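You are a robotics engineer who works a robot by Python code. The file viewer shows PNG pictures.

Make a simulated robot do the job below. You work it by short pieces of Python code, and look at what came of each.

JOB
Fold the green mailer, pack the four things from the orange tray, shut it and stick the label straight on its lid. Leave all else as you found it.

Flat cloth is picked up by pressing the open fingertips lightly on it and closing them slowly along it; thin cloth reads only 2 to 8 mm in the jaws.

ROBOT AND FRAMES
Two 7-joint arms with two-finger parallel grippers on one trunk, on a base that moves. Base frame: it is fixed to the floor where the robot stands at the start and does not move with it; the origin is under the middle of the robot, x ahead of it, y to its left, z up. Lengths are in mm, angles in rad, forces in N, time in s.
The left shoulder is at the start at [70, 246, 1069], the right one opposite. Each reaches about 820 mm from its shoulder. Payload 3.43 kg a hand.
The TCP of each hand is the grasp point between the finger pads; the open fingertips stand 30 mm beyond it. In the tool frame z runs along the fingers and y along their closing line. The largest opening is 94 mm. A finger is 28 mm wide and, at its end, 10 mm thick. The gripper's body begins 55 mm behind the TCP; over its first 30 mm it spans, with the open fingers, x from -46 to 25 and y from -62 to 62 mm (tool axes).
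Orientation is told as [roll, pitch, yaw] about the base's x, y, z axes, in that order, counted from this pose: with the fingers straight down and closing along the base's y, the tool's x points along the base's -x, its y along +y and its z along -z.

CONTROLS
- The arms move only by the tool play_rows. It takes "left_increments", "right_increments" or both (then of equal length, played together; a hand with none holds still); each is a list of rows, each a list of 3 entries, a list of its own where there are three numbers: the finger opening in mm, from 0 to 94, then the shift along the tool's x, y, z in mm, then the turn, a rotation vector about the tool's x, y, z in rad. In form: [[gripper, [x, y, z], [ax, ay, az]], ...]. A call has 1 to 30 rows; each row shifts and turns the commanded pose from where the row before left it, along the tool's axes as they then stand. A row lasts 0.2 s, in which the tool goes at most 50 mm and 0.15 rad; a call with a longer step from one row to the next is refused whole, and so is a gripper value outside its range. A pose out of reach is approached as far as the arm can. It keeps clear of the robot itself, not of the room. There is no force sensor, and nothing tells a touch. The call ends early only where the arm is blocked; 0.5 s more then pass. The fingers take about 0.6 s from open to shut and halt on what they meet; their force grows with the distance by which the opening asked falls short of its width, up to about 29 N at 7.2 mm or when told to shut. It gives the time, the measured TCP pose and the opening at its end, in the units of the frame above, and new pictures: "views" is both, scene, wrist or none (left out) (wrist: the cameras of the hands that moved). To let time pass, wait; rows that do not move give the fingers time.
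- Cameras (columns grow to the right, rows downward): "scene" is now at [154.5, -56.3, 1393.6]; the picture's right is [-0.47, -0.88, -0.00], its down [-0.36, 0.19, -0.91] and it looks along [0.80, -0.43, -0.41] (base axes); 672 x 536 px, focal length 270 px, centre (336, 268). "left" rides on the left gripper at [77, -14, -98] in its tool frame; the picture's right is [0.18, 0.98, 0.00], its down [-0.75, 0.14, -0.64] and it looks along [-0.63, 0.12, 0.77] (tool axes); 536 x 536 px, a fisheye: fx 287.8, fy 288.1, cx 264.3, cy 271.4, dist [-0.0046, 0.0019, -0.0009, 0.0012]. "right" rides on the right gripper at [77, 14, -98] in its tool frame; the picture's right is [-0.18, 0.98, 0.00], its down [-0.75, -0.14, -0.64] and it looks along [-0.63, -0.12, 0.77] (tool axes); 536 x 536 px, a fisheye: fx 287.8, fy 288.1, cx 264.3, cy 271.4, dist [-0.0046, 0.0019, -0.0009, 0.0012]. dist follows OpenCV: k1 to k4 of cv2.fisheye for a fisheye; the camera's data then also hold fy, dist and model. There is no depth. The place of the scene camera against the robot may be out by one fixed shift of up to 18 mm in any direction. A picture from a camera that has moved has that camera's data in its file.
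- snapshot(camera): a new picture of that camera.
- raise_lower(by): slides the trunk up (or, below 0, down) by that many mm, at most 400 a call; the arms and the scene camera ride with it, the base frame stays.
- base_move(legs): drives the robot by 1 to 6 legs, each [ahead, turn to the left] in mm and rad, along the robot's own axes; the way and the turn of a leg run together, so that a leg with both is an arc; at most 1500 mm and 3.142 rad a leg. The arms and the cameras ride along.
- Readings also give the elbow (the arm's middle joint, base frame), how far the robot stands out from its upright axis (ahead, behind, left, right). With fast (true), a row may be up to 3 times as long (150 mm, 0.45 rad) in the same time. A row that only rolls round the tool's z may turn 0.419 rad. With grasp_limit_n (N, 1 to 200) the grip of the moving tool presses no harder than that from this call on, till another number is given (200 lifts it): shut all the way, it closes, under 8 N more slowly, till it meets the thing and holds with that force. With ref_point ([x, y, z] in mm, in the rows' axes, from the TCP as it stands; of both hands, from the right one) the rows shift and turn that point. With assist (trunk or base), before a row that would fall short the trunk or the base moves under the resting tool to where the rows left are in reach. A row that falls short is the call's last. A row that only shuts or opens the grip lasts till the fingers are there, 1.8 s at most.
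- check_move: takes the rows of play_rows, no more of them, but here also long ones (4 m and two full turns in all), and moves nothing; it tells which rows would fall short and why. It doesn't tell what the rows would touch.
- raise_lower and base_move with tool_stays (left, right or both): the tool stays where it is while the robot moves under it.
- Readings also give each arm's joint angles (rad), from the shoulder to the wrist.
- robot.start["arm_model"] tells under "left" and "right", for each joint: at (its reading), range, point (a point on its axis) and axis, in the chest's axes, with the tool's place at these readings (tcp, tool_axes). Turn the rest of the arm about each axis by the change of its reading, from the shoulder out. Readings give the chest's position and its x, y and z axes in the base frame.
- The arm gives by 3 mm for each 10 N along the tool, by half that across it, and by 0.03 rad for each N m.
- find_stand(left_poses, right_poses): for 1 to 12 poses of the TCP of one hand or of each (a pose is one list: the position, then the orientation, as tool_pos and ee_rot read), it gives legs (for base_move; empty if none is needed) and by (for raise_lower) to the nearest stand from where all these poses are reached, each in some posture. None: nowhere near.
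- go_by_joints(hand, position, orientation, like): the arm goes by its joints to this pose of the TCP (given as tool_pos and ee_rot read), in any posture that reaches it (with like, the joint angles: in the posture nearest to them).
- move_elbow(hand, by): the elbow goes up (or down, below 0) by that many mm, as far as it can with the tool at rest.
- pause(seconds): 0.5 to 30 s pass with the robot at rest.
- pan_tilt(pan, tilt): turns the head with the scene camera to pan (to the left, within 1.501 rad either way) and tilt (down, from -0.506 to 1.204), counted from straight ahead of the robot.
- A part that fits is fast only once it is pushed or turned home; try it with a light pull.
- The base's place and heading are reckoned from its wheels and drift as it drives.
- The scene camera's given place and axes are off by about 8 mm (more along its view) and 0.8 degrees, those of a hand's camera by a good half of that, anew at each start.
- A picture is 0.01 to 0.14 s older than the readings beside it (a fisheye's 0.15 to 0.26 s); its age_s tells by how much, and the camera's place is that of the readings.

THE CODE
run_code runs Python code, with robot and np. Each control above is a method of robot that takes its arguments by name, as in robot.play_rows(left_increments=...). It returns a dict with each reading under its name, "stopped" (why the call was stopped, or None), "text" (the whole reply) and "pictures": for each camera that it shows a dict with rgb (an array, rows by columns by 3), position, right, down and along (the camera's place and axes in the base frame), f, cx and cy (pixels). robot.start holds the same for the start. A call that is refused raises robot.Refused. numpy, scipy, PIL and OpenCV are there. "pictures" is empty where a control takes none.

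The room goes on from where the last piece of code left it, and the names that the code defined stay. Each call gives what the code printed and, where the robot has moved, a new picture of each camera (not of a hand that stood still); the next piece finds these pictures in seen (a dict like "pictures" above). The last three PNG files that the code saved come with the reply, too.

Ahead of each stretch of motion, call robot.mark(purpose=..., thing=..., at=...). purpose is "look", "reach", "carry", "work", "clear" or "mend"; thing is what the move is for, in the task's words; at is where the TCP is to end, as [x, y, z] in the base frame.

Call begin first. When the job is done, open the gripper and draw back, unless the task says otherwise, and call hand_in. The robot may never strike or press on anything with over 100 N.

Request:
begin()

```text
The code runs in /workdir/runs/start0.
t: 0.0
left_tool_pos: [555.6, -55.1, 1088.1]
left_ee_rot: [0.0, -0.001, 0.001]
left_finger_gap: 94.0
left_joint angles: [2.3, -0.3, 0.698, 0.689, 0.316, -1.979, 1.319]
left_elbow: [287.0, 142.5, 1233.8]
right_tool_pos: [364.5, -437.8, 1100.8]
right_ee_rot: [0.0, 0.0, 0.0]
right_finger_gap: 93.8
right_joint angles: [2.96, -0.258, -0.794, 1.887, 0.787, -1.576, -0.394]
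right_elbow: [142.3, -191.8, 1346.2]
trunk travel left (down, up): [-649.0, 191.0]
robot x, y, heading: [0.3, -3.2, -0.002]
stands out: [609.0, 272.0, 314.0, 500.0]
chest position: [-0.4, -0.1, 1069.5]
chest axes: [[1.0, 0.0, -0.0001], [0.0, 1.0, 0.0001], [0.0001, -0.0001, 1.0]]
head pan, tilt: [-0.494, 0.417]
at 0 s; pictures: scene, right, left
```

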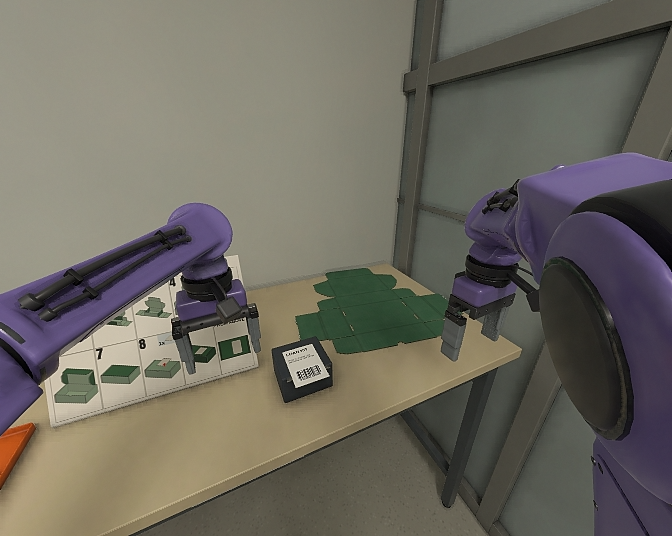

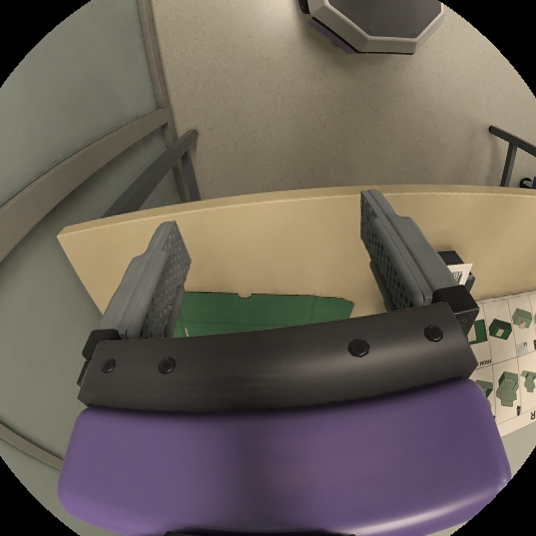

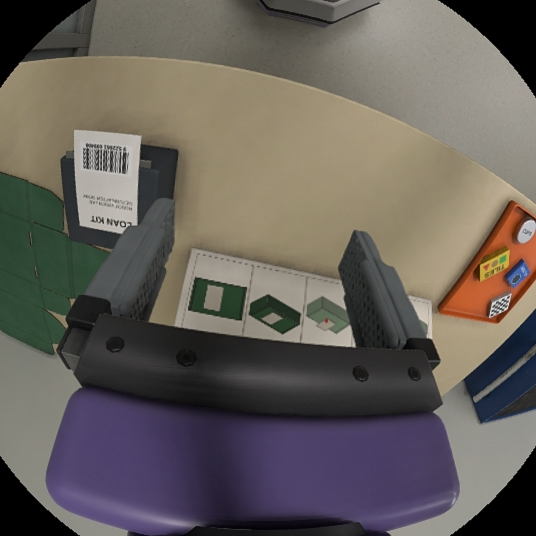

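```python
import os, json
from PIL import Image
s=robot.start
for k,v in s.items():
    if k not in('pictures',): print(k, v)
for c,p in s['pictures'].items():
    print(c,{k:v for k,v in p.items() if k!='rgb'})
print(os.listdir('.'))
im=Image.fromarray(s['pictures']['scene']['rgb'])
im.crop((20,230,300,440)).resize((1400,1050),Image.LANCZOS).save('a.png')
im.crop((250,240,480,420)).resize((1380,1080),Image.LANCZOS).save('b.png')
print([m for m in dir(robot) if not m.startswith('_')])
```

```text
stopped None
text t: 0.0
left_tool_pos: [555.6, -55.1, 1088.1]
left_ee_rot: [0.0, -0.001, 0.001]
left_finger_gap: 94.0
left_joint angles: [2.3, -0.3, 0.698, 0.689, 0.316, -1.979, 1.319]
left_elbow: [287.0, 142.5, 1233.8]
right_tool_pos: [364.5, -437.8, 1100.8]
right_ee_rot: [0.0, 0.0, 0.0]
right_finger_gap: 93.8
right_joint angles: [2.96, -0.258, -0.794, 1.887, 0.787, -1.576, -0.394]
right_elbow: [142.3, -191.8, 1346.2]
trunk travel left (down, up): [-649.0, 191.0]
robot x, y, heading: [0.3, -3.2, -0.002]
stands out: [609.0, 272.0, 314.0, 500.0]
chest position: [-0.4, -0.1, 1069.5]
chest axes: [[1.0, 0.0, -0.0001], [0.0, 1.0, 0.0001], [0.0001, -0.0001, 1.0]]
head pan, tilt: [-0.494, 0.417]
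t 0.0
left_tool_pos [555.6, -55.1, 1088.1]
left_ee_rot [0.0, -0.001, 0.001]
left_finger_gap 94.0
left_joint angles [2.3, -0.3, 0.698, 0.689, 0.316, -1.979, 1.319]
left_elbow [287.0, 142.5, 1233.8]
right_tool_pos [364.5, -437.8, 1100.8]
right_ee_rot [0.0, 0.0, 0.0]
right_finger_gap 93.8
right_joint angles [2.96, -0.258, -0.794, 1.887, 0.787, -1.576, -0.394]
right_elbow [142.3, -191.8, 1346.2]
trunk travel left (down, up) [-649.0, 191.0]
robot x, y, heading [0.3, -3.2, -0.002]
stands out [609.0, 272.0, 314.0, 500.0]
chest position [-0.4, -0.1, 1069.5]
chest axes [[1.0, 0.0, -0.0001], [0.0, 1.0, 0.0001], [0.0001, -0.0001, 1.0]]
head pan, tilt [-0.494, 0.417]
arm_model {'left': {'at': [2.30052, -0.29932, 0.69813, 0.68888, 0.31556, -1.9799, 1.3186], 'range': [[-1.15192, 2.96706], [-0.40143, 2.56563], [-2.56563, 2.56563], [0.03491, 2.51327], [-2.86234, 2.86234], [-2.86234, 2.86234], [-3.00197, 3.00197]], 'point': [[69.9, 177.2, 0.1], [69.9, 246.4, 0.0], [131.7, 220.8, 55.4], [287.0, 142.8, 163.9], [375.9, 85.2, 197.0], [554.4, -55.4, 208.1], [554.4, -55.4, 153.1]], 'axis': [[0.0, -1.0, 0.0001], [-0.6668, 0.0001, 0.7452], [-0.7121, 0.2948, -0.6372], [0.597, 0.7319, -0.3285], [-0.7846, 0.6181, -0.0487], [-0.8389, -0.2163, 0.4995], [-0.0008, 0.0001, 1.0]], 'slides': [False, False, False, False, False, False, False], 'tcp': [554.5, -55.4, 18.1], 'tool_axes': [[-1.0, -0.0003, -0.0008], [-0.0003, 1.0, -0.0001], [0.0008, -0.0001, -1.0]]}, 'right': {'at': [2.96008, -0.25918, -0.79395, 1.8867, 0.78732, -1.5769, -0.39479], 'range': [[-1.15192, 2.96706], [-0.40143, 2.56563], [-2.56563, 2.56563], [0.03491, 2.51327], [-2.86234, 2.86234], [-2.86234, 2.86234], [-3.00197, 3.00197]], 'point': [[69.9, -176.9, 0.1], [69.9, -246.1, 0.1], [85.0, -223.9, 82.7], [141.8, -192.3, 277.0], [221.1, -270.1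, 278.1], [364.9, -437.2, 222.4], [365.0, -437.3, 167.4]], 'axis': [[0.0, -1.0, 0.0001], [0.9836, 0.0, -0.1804], [0.1744, 0.2564, 0.9507], [0.669, 0.6776, -0.3054], [0.6326, -0.7349, -0.2447], [-0.3319, -0.7998, -0.5002], [0.0011, -0.0004, -1.0]], 'slides': [False, False, False, False, False, False, False], 'tcp': [365.1, -437.3, 32.4], 'tool_axes': [[-1.0, -0.0008, -0.0011], [-0.0008, 1.0, -0.0004], [0.0011, -0.0004, -1.0]]}}
scene {'position': array([ 154.5,  -56.3, 1393.6]), 'right': array([-4.739e-01, -8.806e-01, -1.000e-04]), 'down': array([-0.3574,  0.1924, -0.9139]), 'along': array([ 0.8048, -0.4331, -0.4059]), 'f': 269.7, 'cx': 336.0, 'cy': 268.0, 'age_s': 0.047}
right {'position': array([ 288.2, -421.6, 1199.6]), 'right': array([1.837e-01, 9.829e-01, 9.000e-04]), 'down': array([ 0.7527, -0.1413,  0.643 ]), 'along': array([ 0.6322, -0.1175, -0.7659]), 'f': 287.8, 'cx': 264.3, 'cy': 271.4, 'fy': 288.1, 'dist': array([-0.0046,  0.0019, -0.0009,  0.0012]), 'model': 'fisheye', 'age_s': 0.223}
left {'position': array([ 477.8,  -69.8, 1185.1]), 'right': array([-0.1847,  0.9829,  0.001 ]), 'down': array([0.7537, 0.1409, 0.6418]), 'along': array([ 0.6307,  0.1193, -0.7668]), 'f': 287.8, 'cx': 264.3, 'cy': 271.4, 'fy': 288.1, 'dist': array([-0.0046,  0.0019, -0.0009,  0.0012]), 'model': 'fisheye', 'age_s': 0.215}
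['now.json', '.link', '.new', '.mark', '.shown', 'printed.txt', 'pics']
['Refused', 'start']
at 0 s; pictures: a.png, b.png
```

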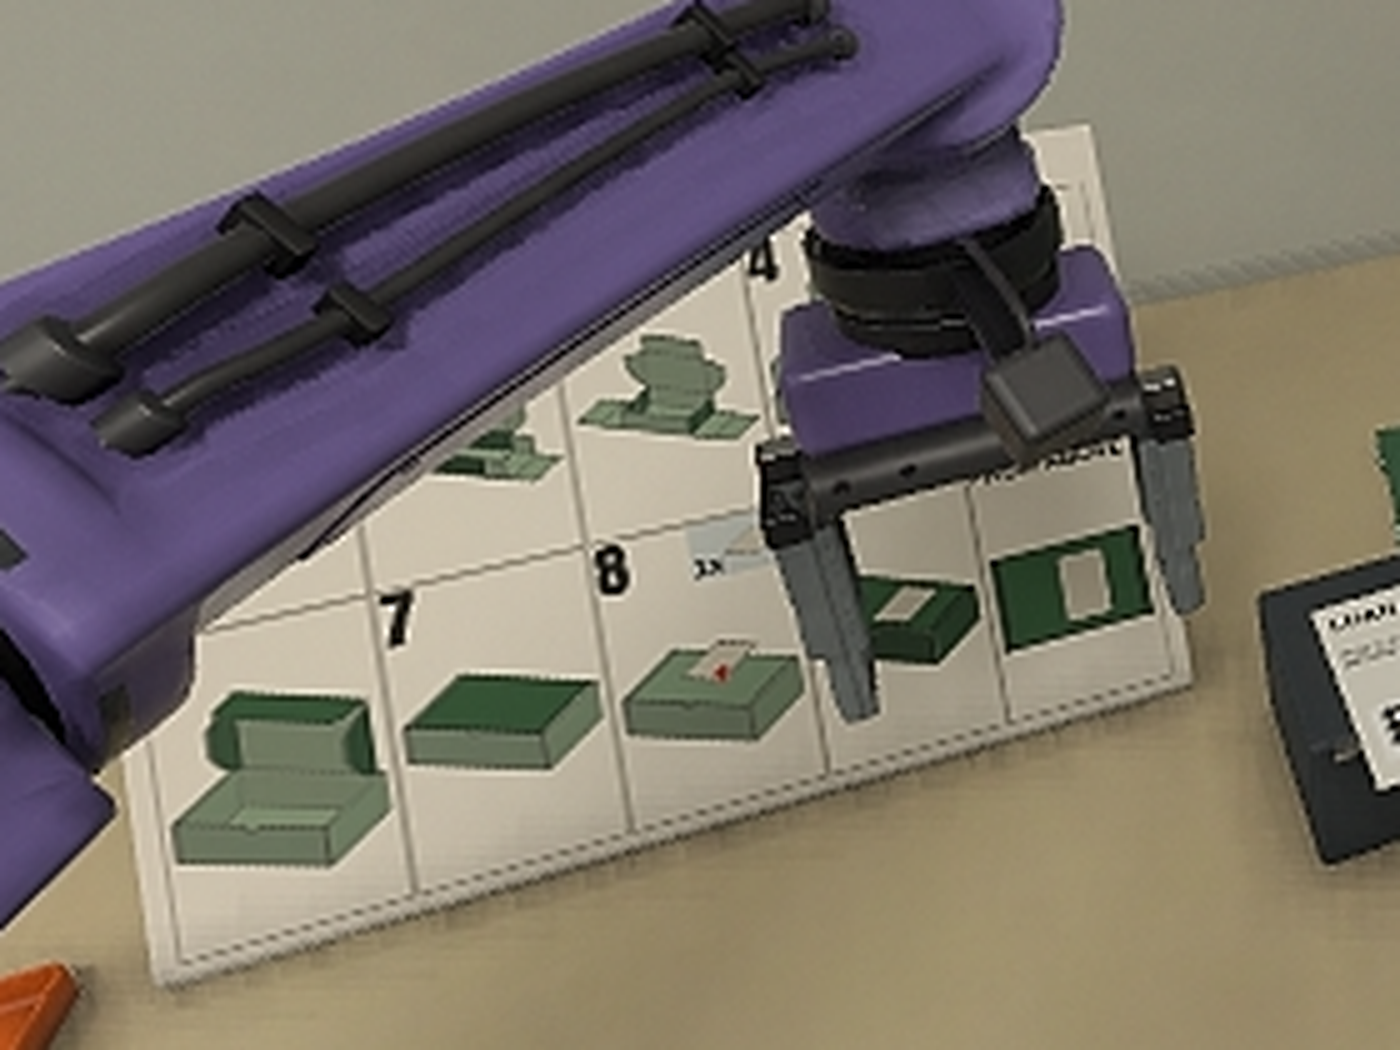

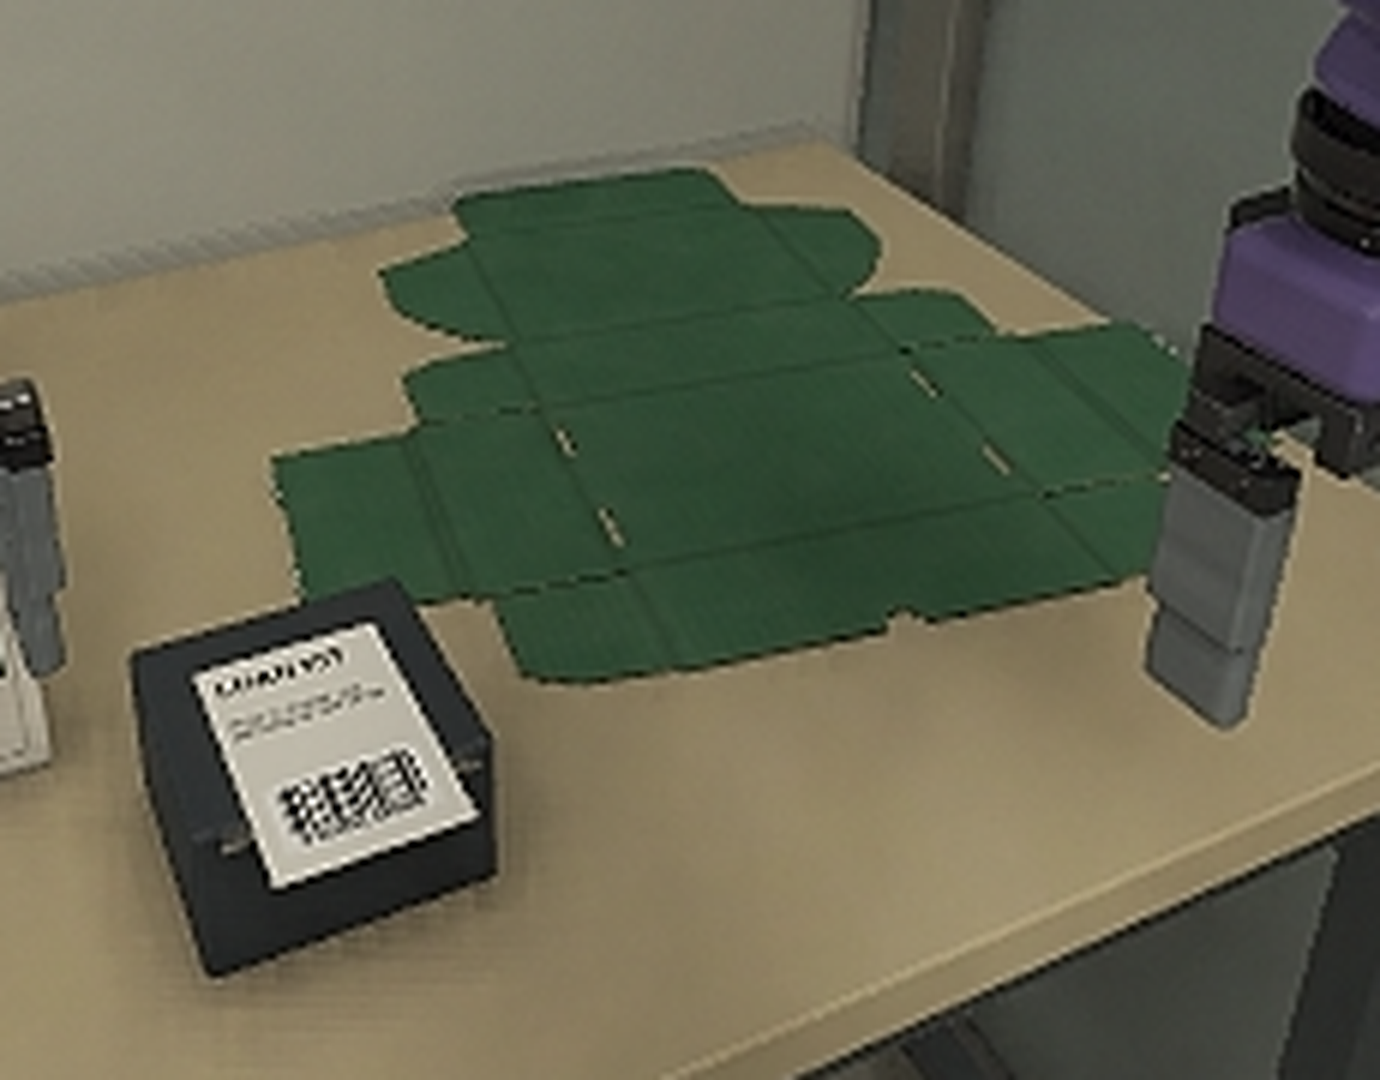

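```python
open('lib.py','w').write('''
import numpy as np, cv2
from PIL import Image, ImageDraw
from scipy.spatial.transform import Rotation as Rot
def axes(p): return np.array([p['right'],p['down'],p['along']],float)
def ray(p,u,v):
    if p.get('model')=='fisheye':
        x=(u-p['cx'])/p['f']; y=(v-p['cy'])/p['fy']; td=np.hypot(x,y); t=td; k=p['dist']
        for _ in range(10):
            t=td/(1+k[0]*t**2+k[1]*t**4+k[2]*t**6+k[3]*t**8)
        s=np.sin(t)/max(td,1e-9); d=np.array([x*s,y*s,np.cos(t)])
    else:
        d=np.array([(u-p['cx'])/p['f'],(v-p['cy'])/p['f'],1.])
    d=axes(p).T@d
    return d/np.linalg.norm(d)
def proj(p,P):
    P=np.asarray(P,float); c=(P-np.array(p['position']))@axes(p).T
    if p.get('model')=='fisheye':
        r=np.hypot(c[...,0],c[...,1]); t=np.arctan2(r,c[...,2]); k=p['dist']
        td=t*(1+k[0]*t**2+k[1]*t**4+k[2]*t**6+k[3]*t**8); s=td/np.maximum(r,1e-9)
        return np.stack([p['cx']+p['f']*c[...,0]*s,p['cy']+p['fy']*c[...,1]*s],-1)
    z=np.where(c[...,2]>1,c[...,2],1e-3)
    return np.stack([p['cx']+p['f']*c[...,0]/z,p['cy']+p['f']*c[...,1]/z],-1)
def onz(p,u,v,z):
    d=ray(p,u,v); o=np.array(p['position']); return o+d*(z-o[2])/d[2]
def tri(obs):
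    A=np.zeros((3,3)); b=np.zeros(3)
    for p,u,v in obs:
        d=ray(p,u,v); M=np.eye(3)-np.outer(d,d); A+=M; b+=M@np.array(p['position'])
    X=np.linalg.solve(A,b)
    e=[float(np.linalg.norm(np.cross(X-np.array(p['position']),ray(p,u,v)))) for p,u,v in obs]
    return X,np.round(e,1)
def zoom(p,box,fn,k=None,gain=1.0,grid=True,pts=None,lines=None):
    x0,y0,x1,y1=box
    k=k or max(1,int(1200/max(x1-x0,y1-y0)))
    a=np.clip(p['rgb'].astype(float)*gain,0,255).astype(np.uint8)
    im=Image.fromarray(a).crop(box).resize(((x1-x0)*k,(y1-y0)*k),Image.BICUBIC)
    d=ImageDraw.Draw(im)
    T=lambda q:((q[0]-x0+.5)*k,(q[1]-y0+.5)*k)
    if grid:
        st=10 if k>=5 else 20
        for x in range((x0//st+1)*st,x1,st):
            d.line([T((x,y0)),T((x,y0+2))],fill=(255,255,0)); d.text(T((x,y0+2)),str(x),fill=(255,255,0))
        for y in range((y0//st+1)*st,y1,st):
            d.line([T((x0,y)),T((x0+2,y))],fill=(255,255,0)); d.text(T((x0+2,y)),str(y),fill=(255,255,0))
    if pts is not None:
        for P in pts:
            q=T(proj(p,P)); d.ellipse([q[0]-3,q[1]-3,q[0]+3,q[1]+3],outline=(255,0,0))
    if lines is not None:
        for L in lines:
            L=np.array(L,float)
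            for i in range(len(L)-1):
                Q=proj(p,np.linspace(L[i],L[i+1],12)); d.line([T(q) for q in Q],fill=(255,0,0))
    im.save(fn)
def ortho(p,z,xr,yr,fn=None,k=2,gain=1.0,st=50,lines=None):
    xs=np.arange(xr[1],xr[0],-1/k); ys=np.arange(yr[1],yr[0],-1/k)
    X,Y=np.meshgrid(xs,ys,indexing='ij')
    q=proj(p,np.stack([X,Y,np.full_like(X,z)],-1)).astype(np.float32)
    a=cv2.remap(p['rgb'],q[...,0],q[...,1],cv2.INTER_CUBIC)
    a=np.clip(a.astype(float)*gain,0,255).astype(np.uint8)
    if fn:
        im=Image.fromarray(a); d=ImageDraw.Draw(im)
        T=lambda x,y:((yr[1]-y)*k,(xr[1]-x)*k)
        for x in range(int(np.ceil(xr[0]/st))*st,int(xr[1]),st):
            d.text((2,T(x,0)[1]-5),str(x),fill=(255,255,0))
            for y in range(int(np.ceil(yr[0]/st))*st,int(yr[1]),st):
                u,v=T(x,y); d.line([u-3,v,u+3,v],fill=(255,255,0)); d.line([u,v-3,u,v+3],fill=(255,255,0))
        for y in range(int(np.ceil(yr[0]/st))*st,int(yr[1]),st): d.text((T(0,y)[0]-10,2),str(y),fill=(255,255,0))
        if lines is not None:
            for L in lines: d.line([T(q[0],q[1]) for q in L],fill=(255,0,0))
        im.save(fn)
    return a
''')
exec(open('lib.py').read())
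P0=robot.start['pictures']
zoom(P0['left'],(0,100,200,360),'a.png',k=5,gain=1.3)
zoom(P0['scene'],(260,320,360,420),'b.png',k=10,gain=1.2)
zoom(P0['left'],(416,180,536,340),'c.png',k=7,gain=1.2)
```

```text
at 0 s; pictures: a.png, b.png, c.png
```

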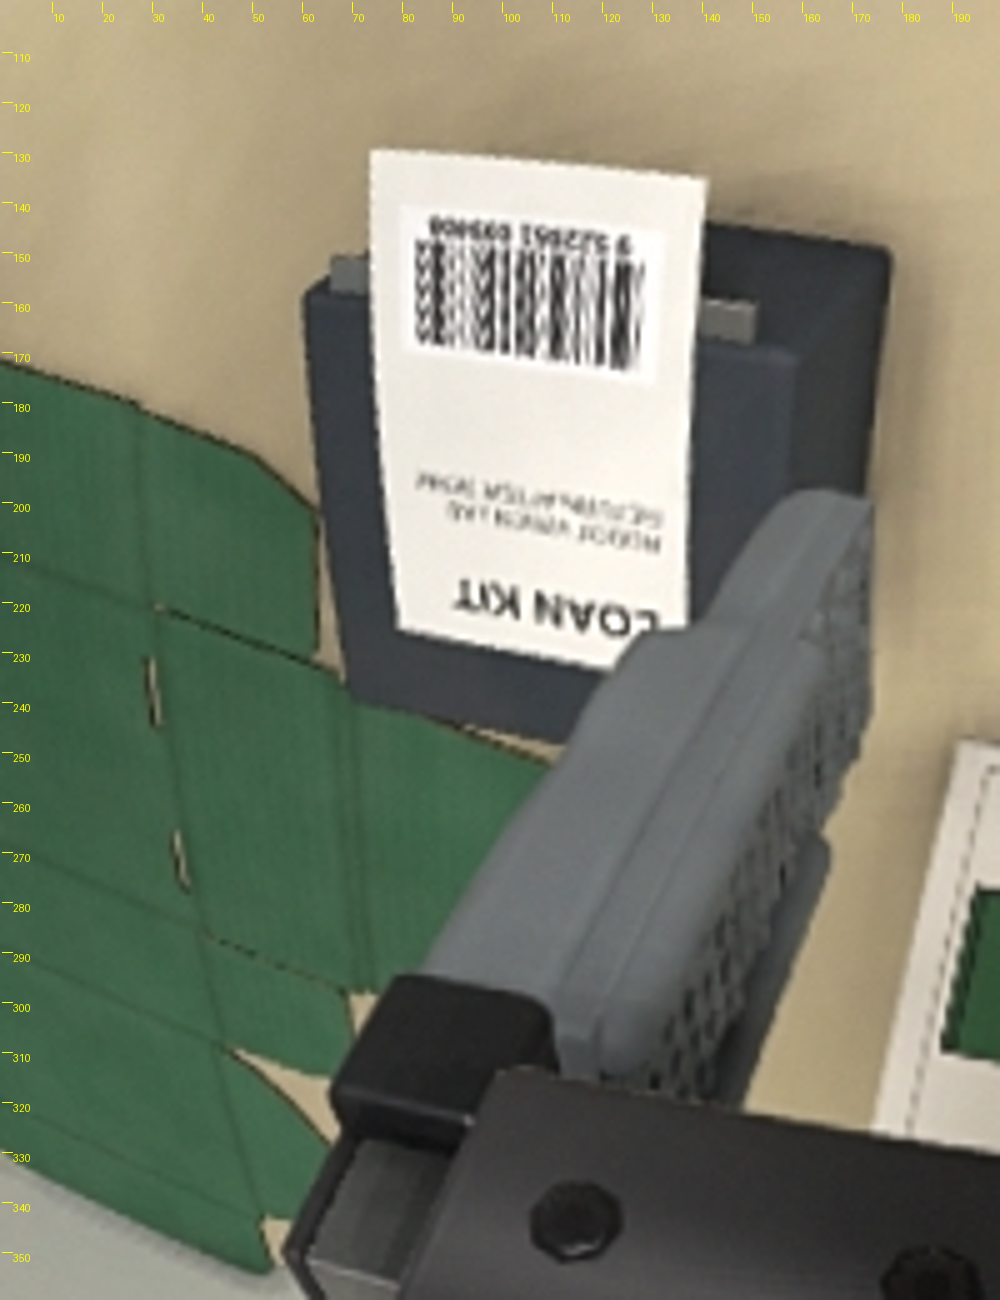

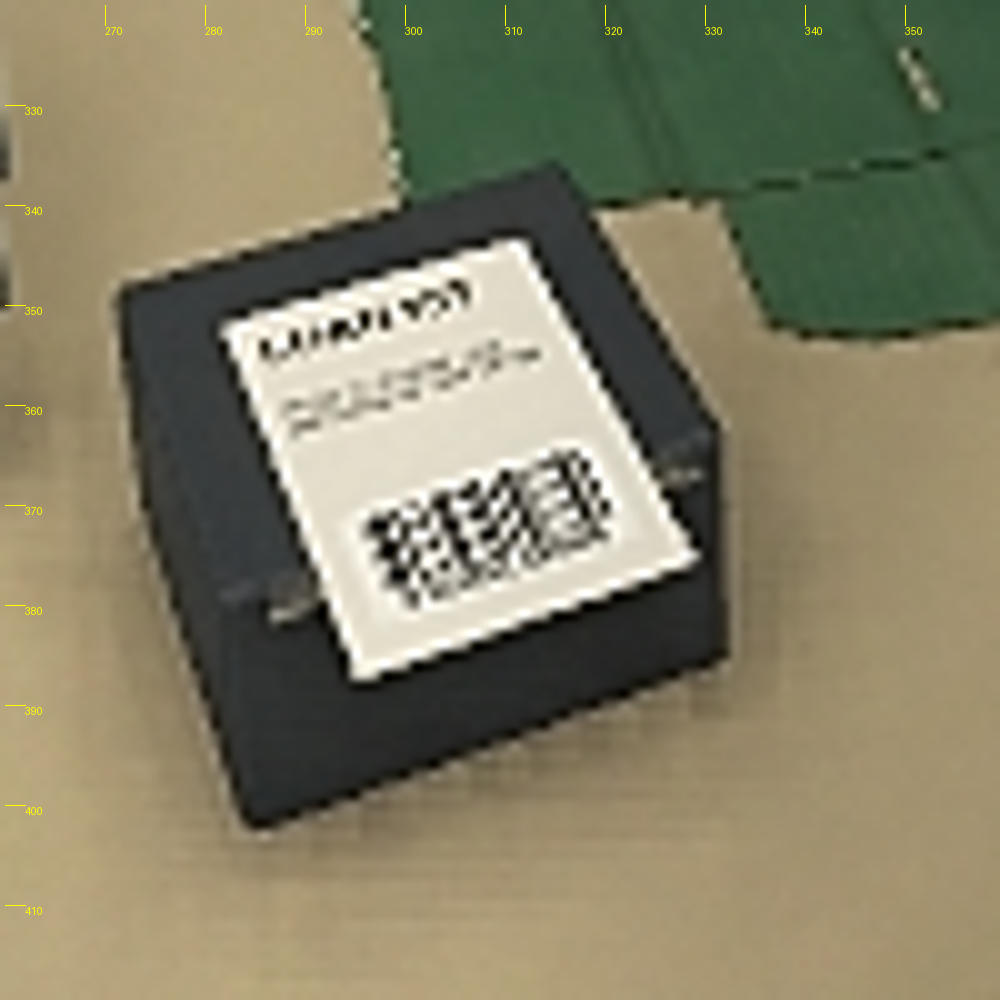

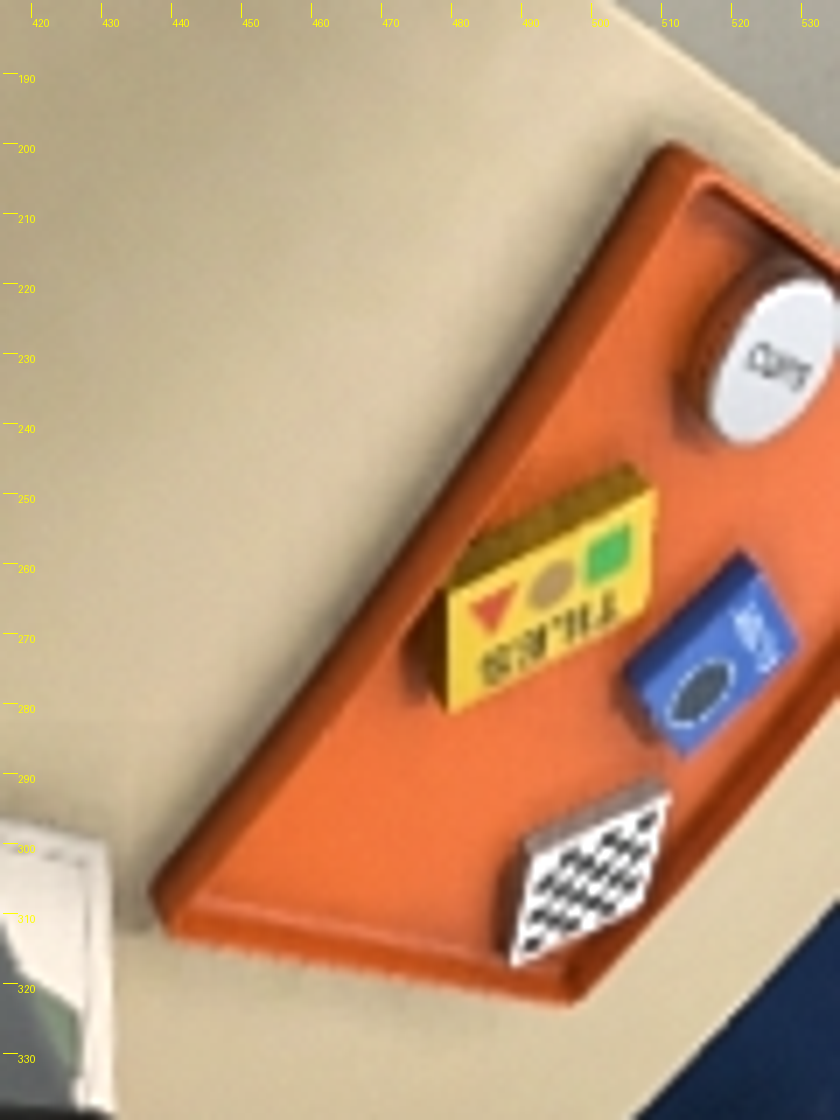

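```python
S,L,R=P0['scene'],P0['left'],P0['right']
pairs={'lab_near_left':((294.7,387.2),(140.8,135.3)),'lab_near_right':((329.3,375.2),(73.3,129.2)),'lab_far_right':((311.5,343),(78.8,225)),
'disp_bot_nl':((284.5,402.5),(177.5,149)),'slot1':((351.3,327.4),(29.8,237.7)),'slot2':((344,313.3),(35.2,271.5)),'corner':((354,335),(29.5,220.5))}
for n,(a,b) in pairs.items(): print(n,tri([(S,*a),(L,*b)]))
zoom(R,(160,270,380,350),'a.png',k=6,gain=1.3)
zoom(S,(285,255,460,365),'b.png',k=8,gain=1.4)
```

```text
lab_near_left (array([ 543.01559089, -167.62794962,  953.33692446]), array([4.6, 4.6]))
lab_near_right (array([ 541.44256658, -244.72431252,  946.39701295]), array([6.2, 6.2]))
lab_far_right (array([ 651.04533192, -252.0546032 ,  948.40311462]), array([7., 7.]))
disp_bot_nl (array([ 572.67644162, -150.4858574 ,  889.15184812]), array([4.7, 4.7]))
slot1 (array([ 746.71155265, -428.63860904,  869.36633408]), array([8.3, 8.3]))
slot2 (array([ 833.45658183, -452.89255377,  863.43127788]), array([8.7, 8.7]))
corner (array([ 709.96924009, -415.43540355,  870.30947697]), array([8.1, 8.1]))
at 0 s; pictures: a.png, b.png
```

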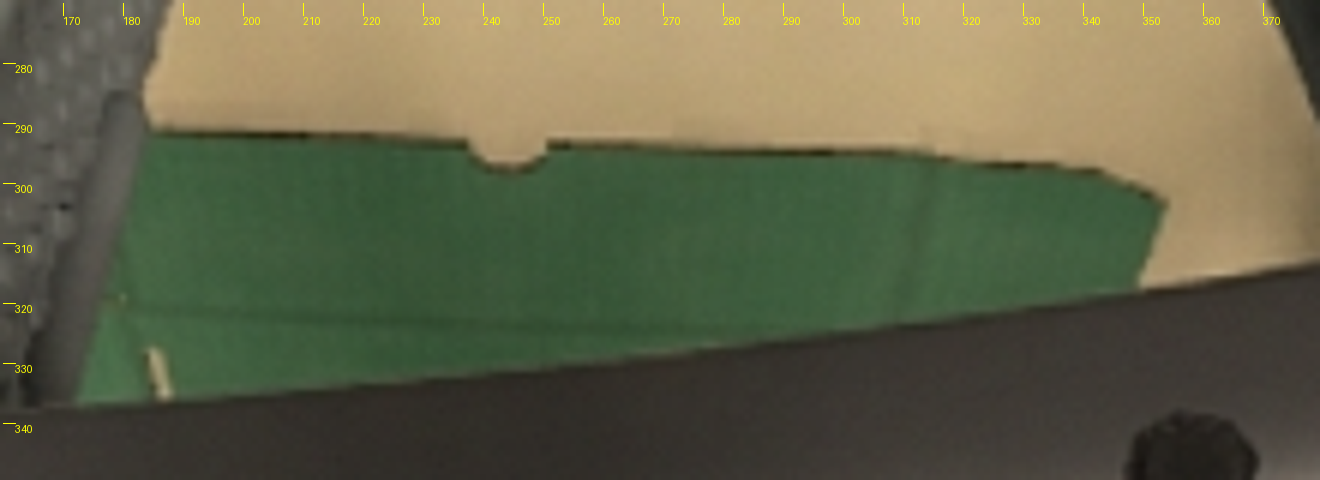

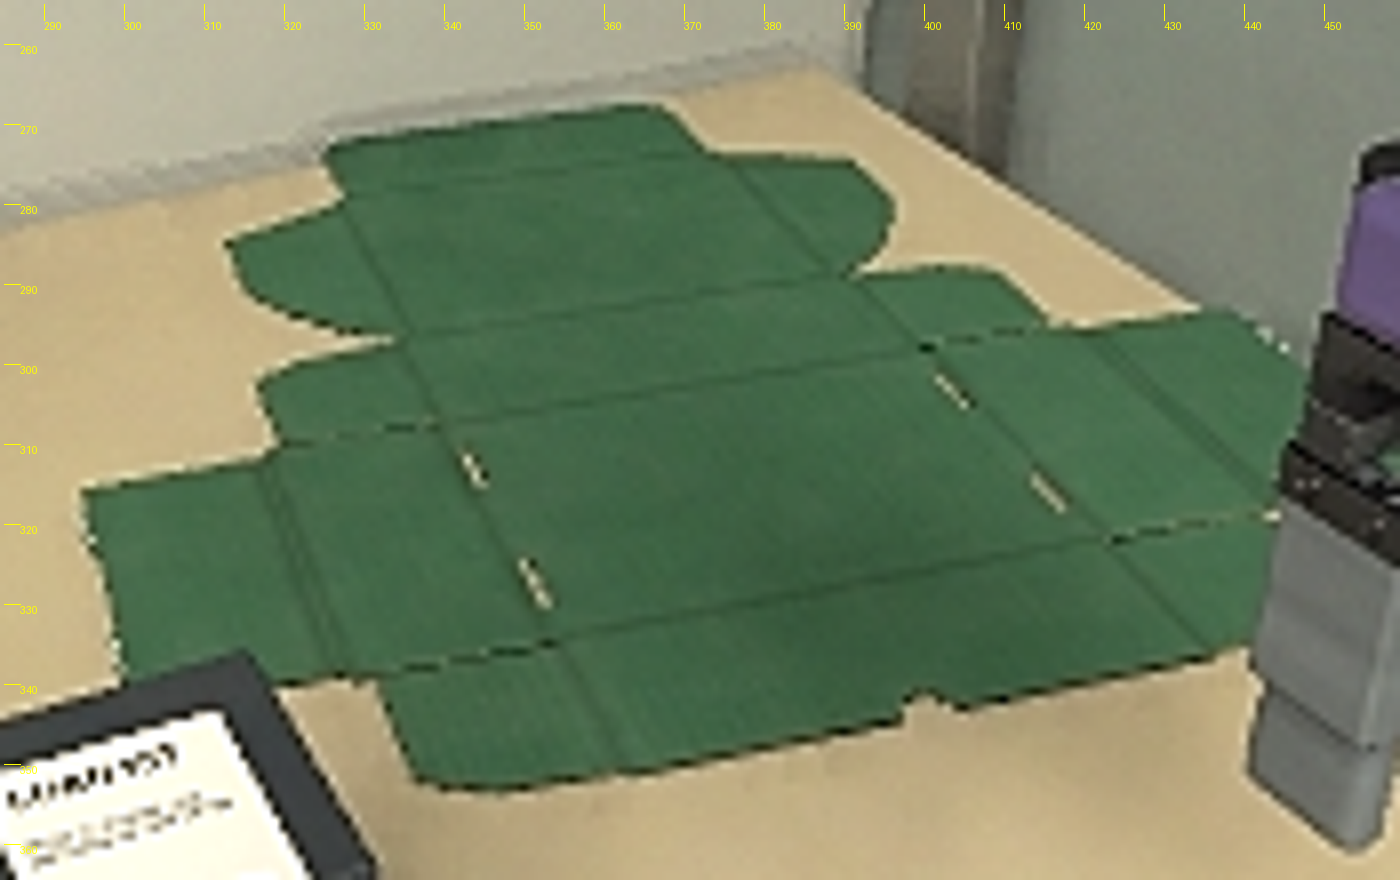

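```python
print(tri([(R,353.8,303),(L,63,202.5)]), tri([(R,314.5,295),(L,27,180.5)]), tri([(R,343,297.8),(L,50,190)]))
print(tri([(R,353.8,303),(S,336.5,352)]), tri([(R,314.5,295),(S,362.5,351)]), tri([(R,244,298),(S,400,341)]),tri([(R,186,332),(S,415.5,316)]))
print(tri([(R,57,236),(S,521,350)]))
ortho(S,890,(300,1250),(-1000,700),'a.png',k=0.9,st=100)
ortho(L,890,(300,1250),(-1000,700),'b.png',k=0.9,st=100)
ortho(R,890,(0,950),(-1000,700),'c.png',k=0.9,st=100)
```

```text
(array([ 669.85729864, -331.57316517,  860.22137122]), array([0.5, 0.5])) (array([ 636.77019876, -400.50823447,  858.77289948]), array([0.5, 0.5])) (array([ 649.77142018, -351.84310275,  862.08847335]), array([0.1, 0.1]))
(array([ 664.85213991, -334.48637145,  874.15465266]), array([7.6, 7.6])) (array([ 635.27984062, -401.40276416,  871.50571577]), array([8.6, 8.6])) (array([ 611.91475502, -514.58875313,  879.60520358]), array([8.3, 8.3])) (array([ 696.81119364, -654.27197114,  868.56292694]), array([9.2, 9.2]))
(array([ 402.7938886 , -721.9965762 ,  929.69004827]), array([3.9, 3.9]))
at 0 s; pictures: a.png, b.png, c.png
```

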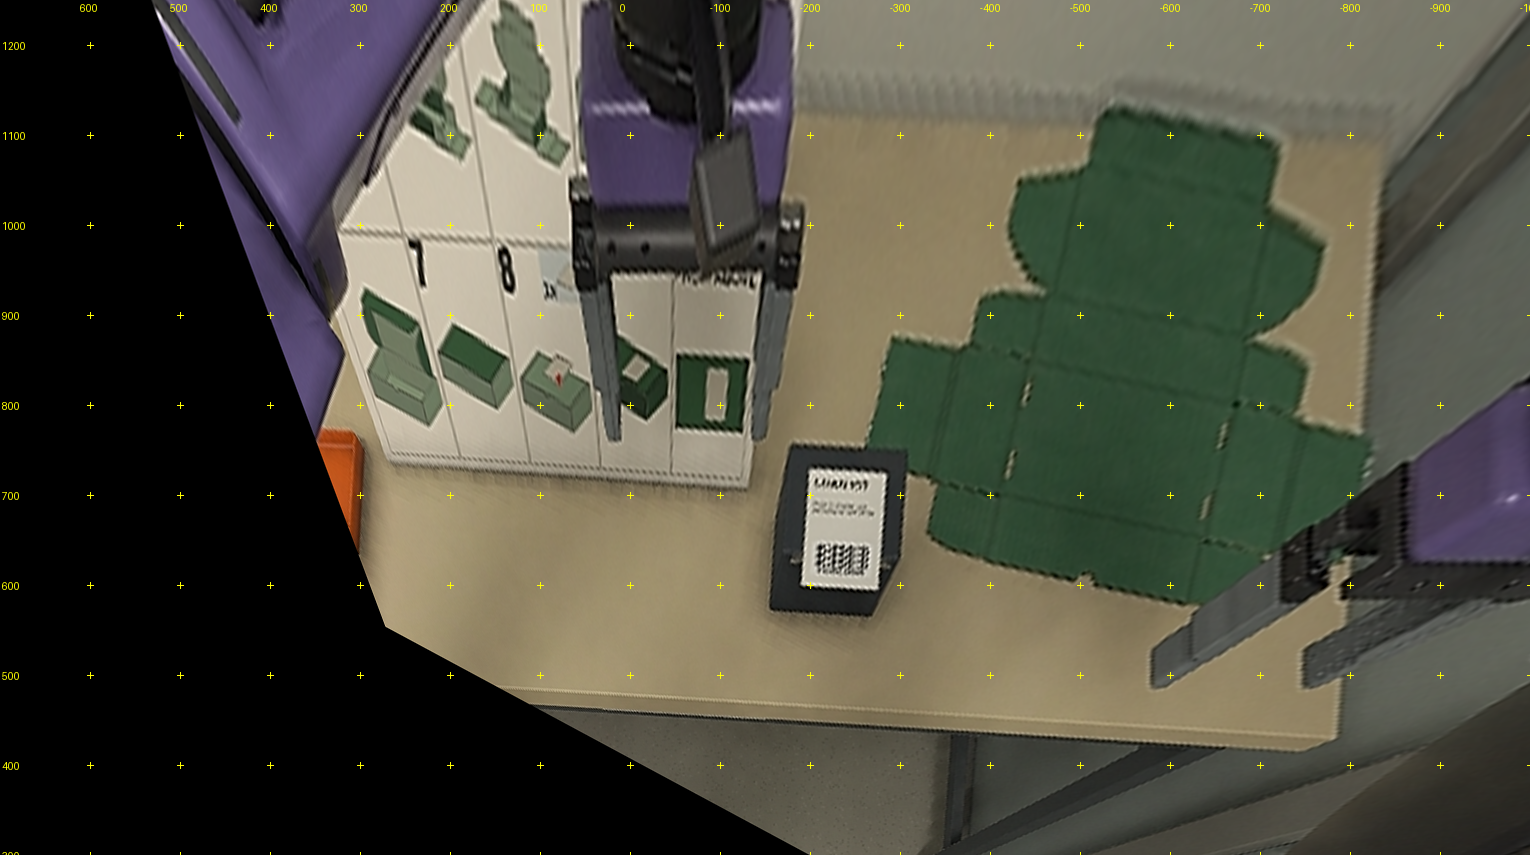

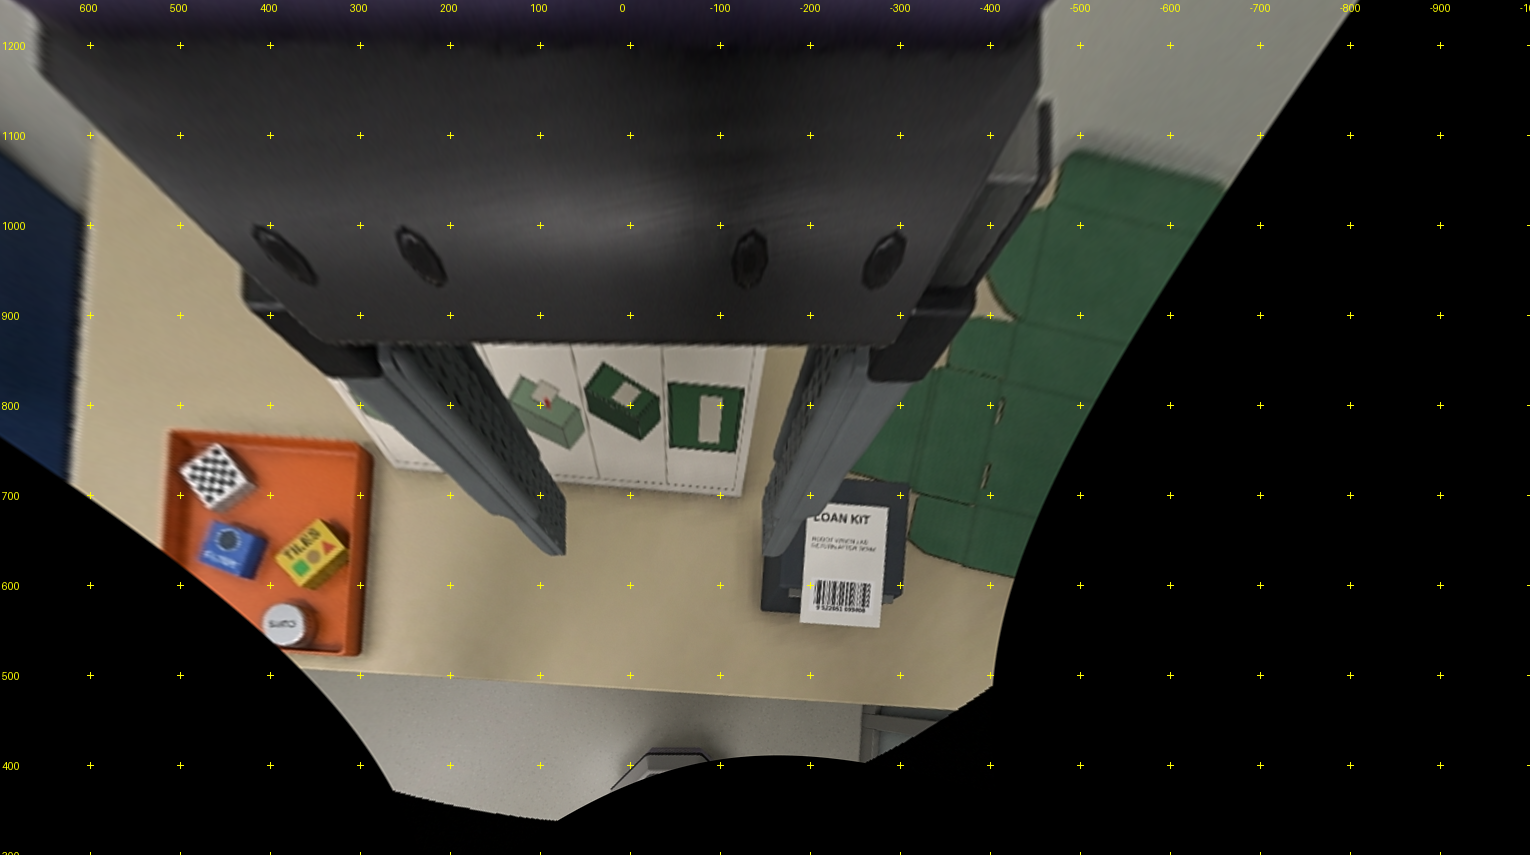

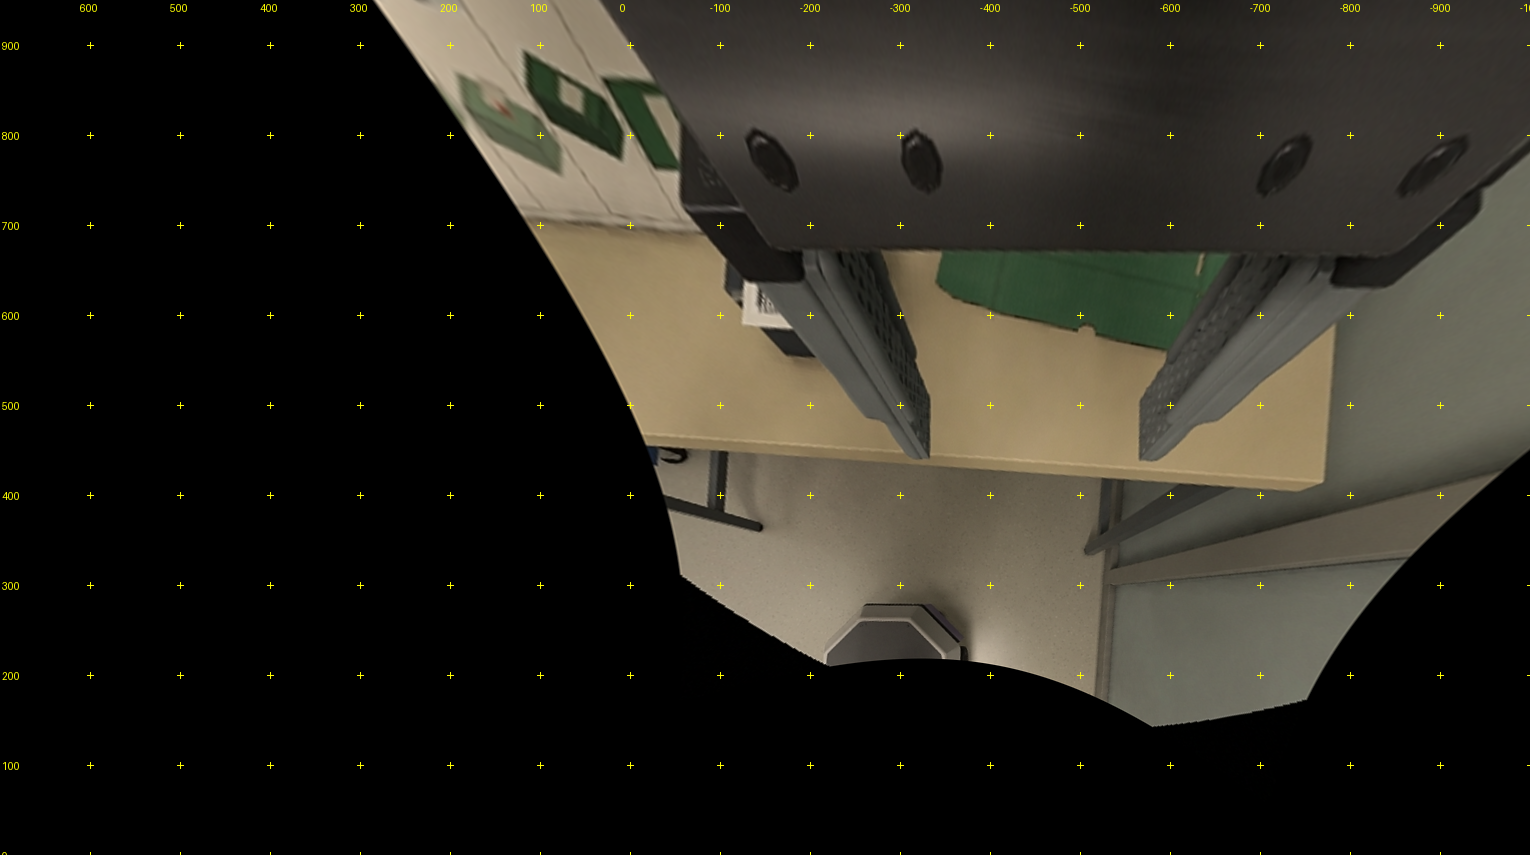

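```python
ortho(R,0,(-700,1200),(-1300,700),'a.png',k=0.6,st=100,gain=1.5)
ortho(S,0,(-100,1800),(-1500,500),'b.png',k=0.6,st=100,gain=1.8)
zoom(R,(0,0,536,330),'c.png',k=3,gain=1.4)
```

```text
at 0 s; pictures: a.png, b.png, c.png
```

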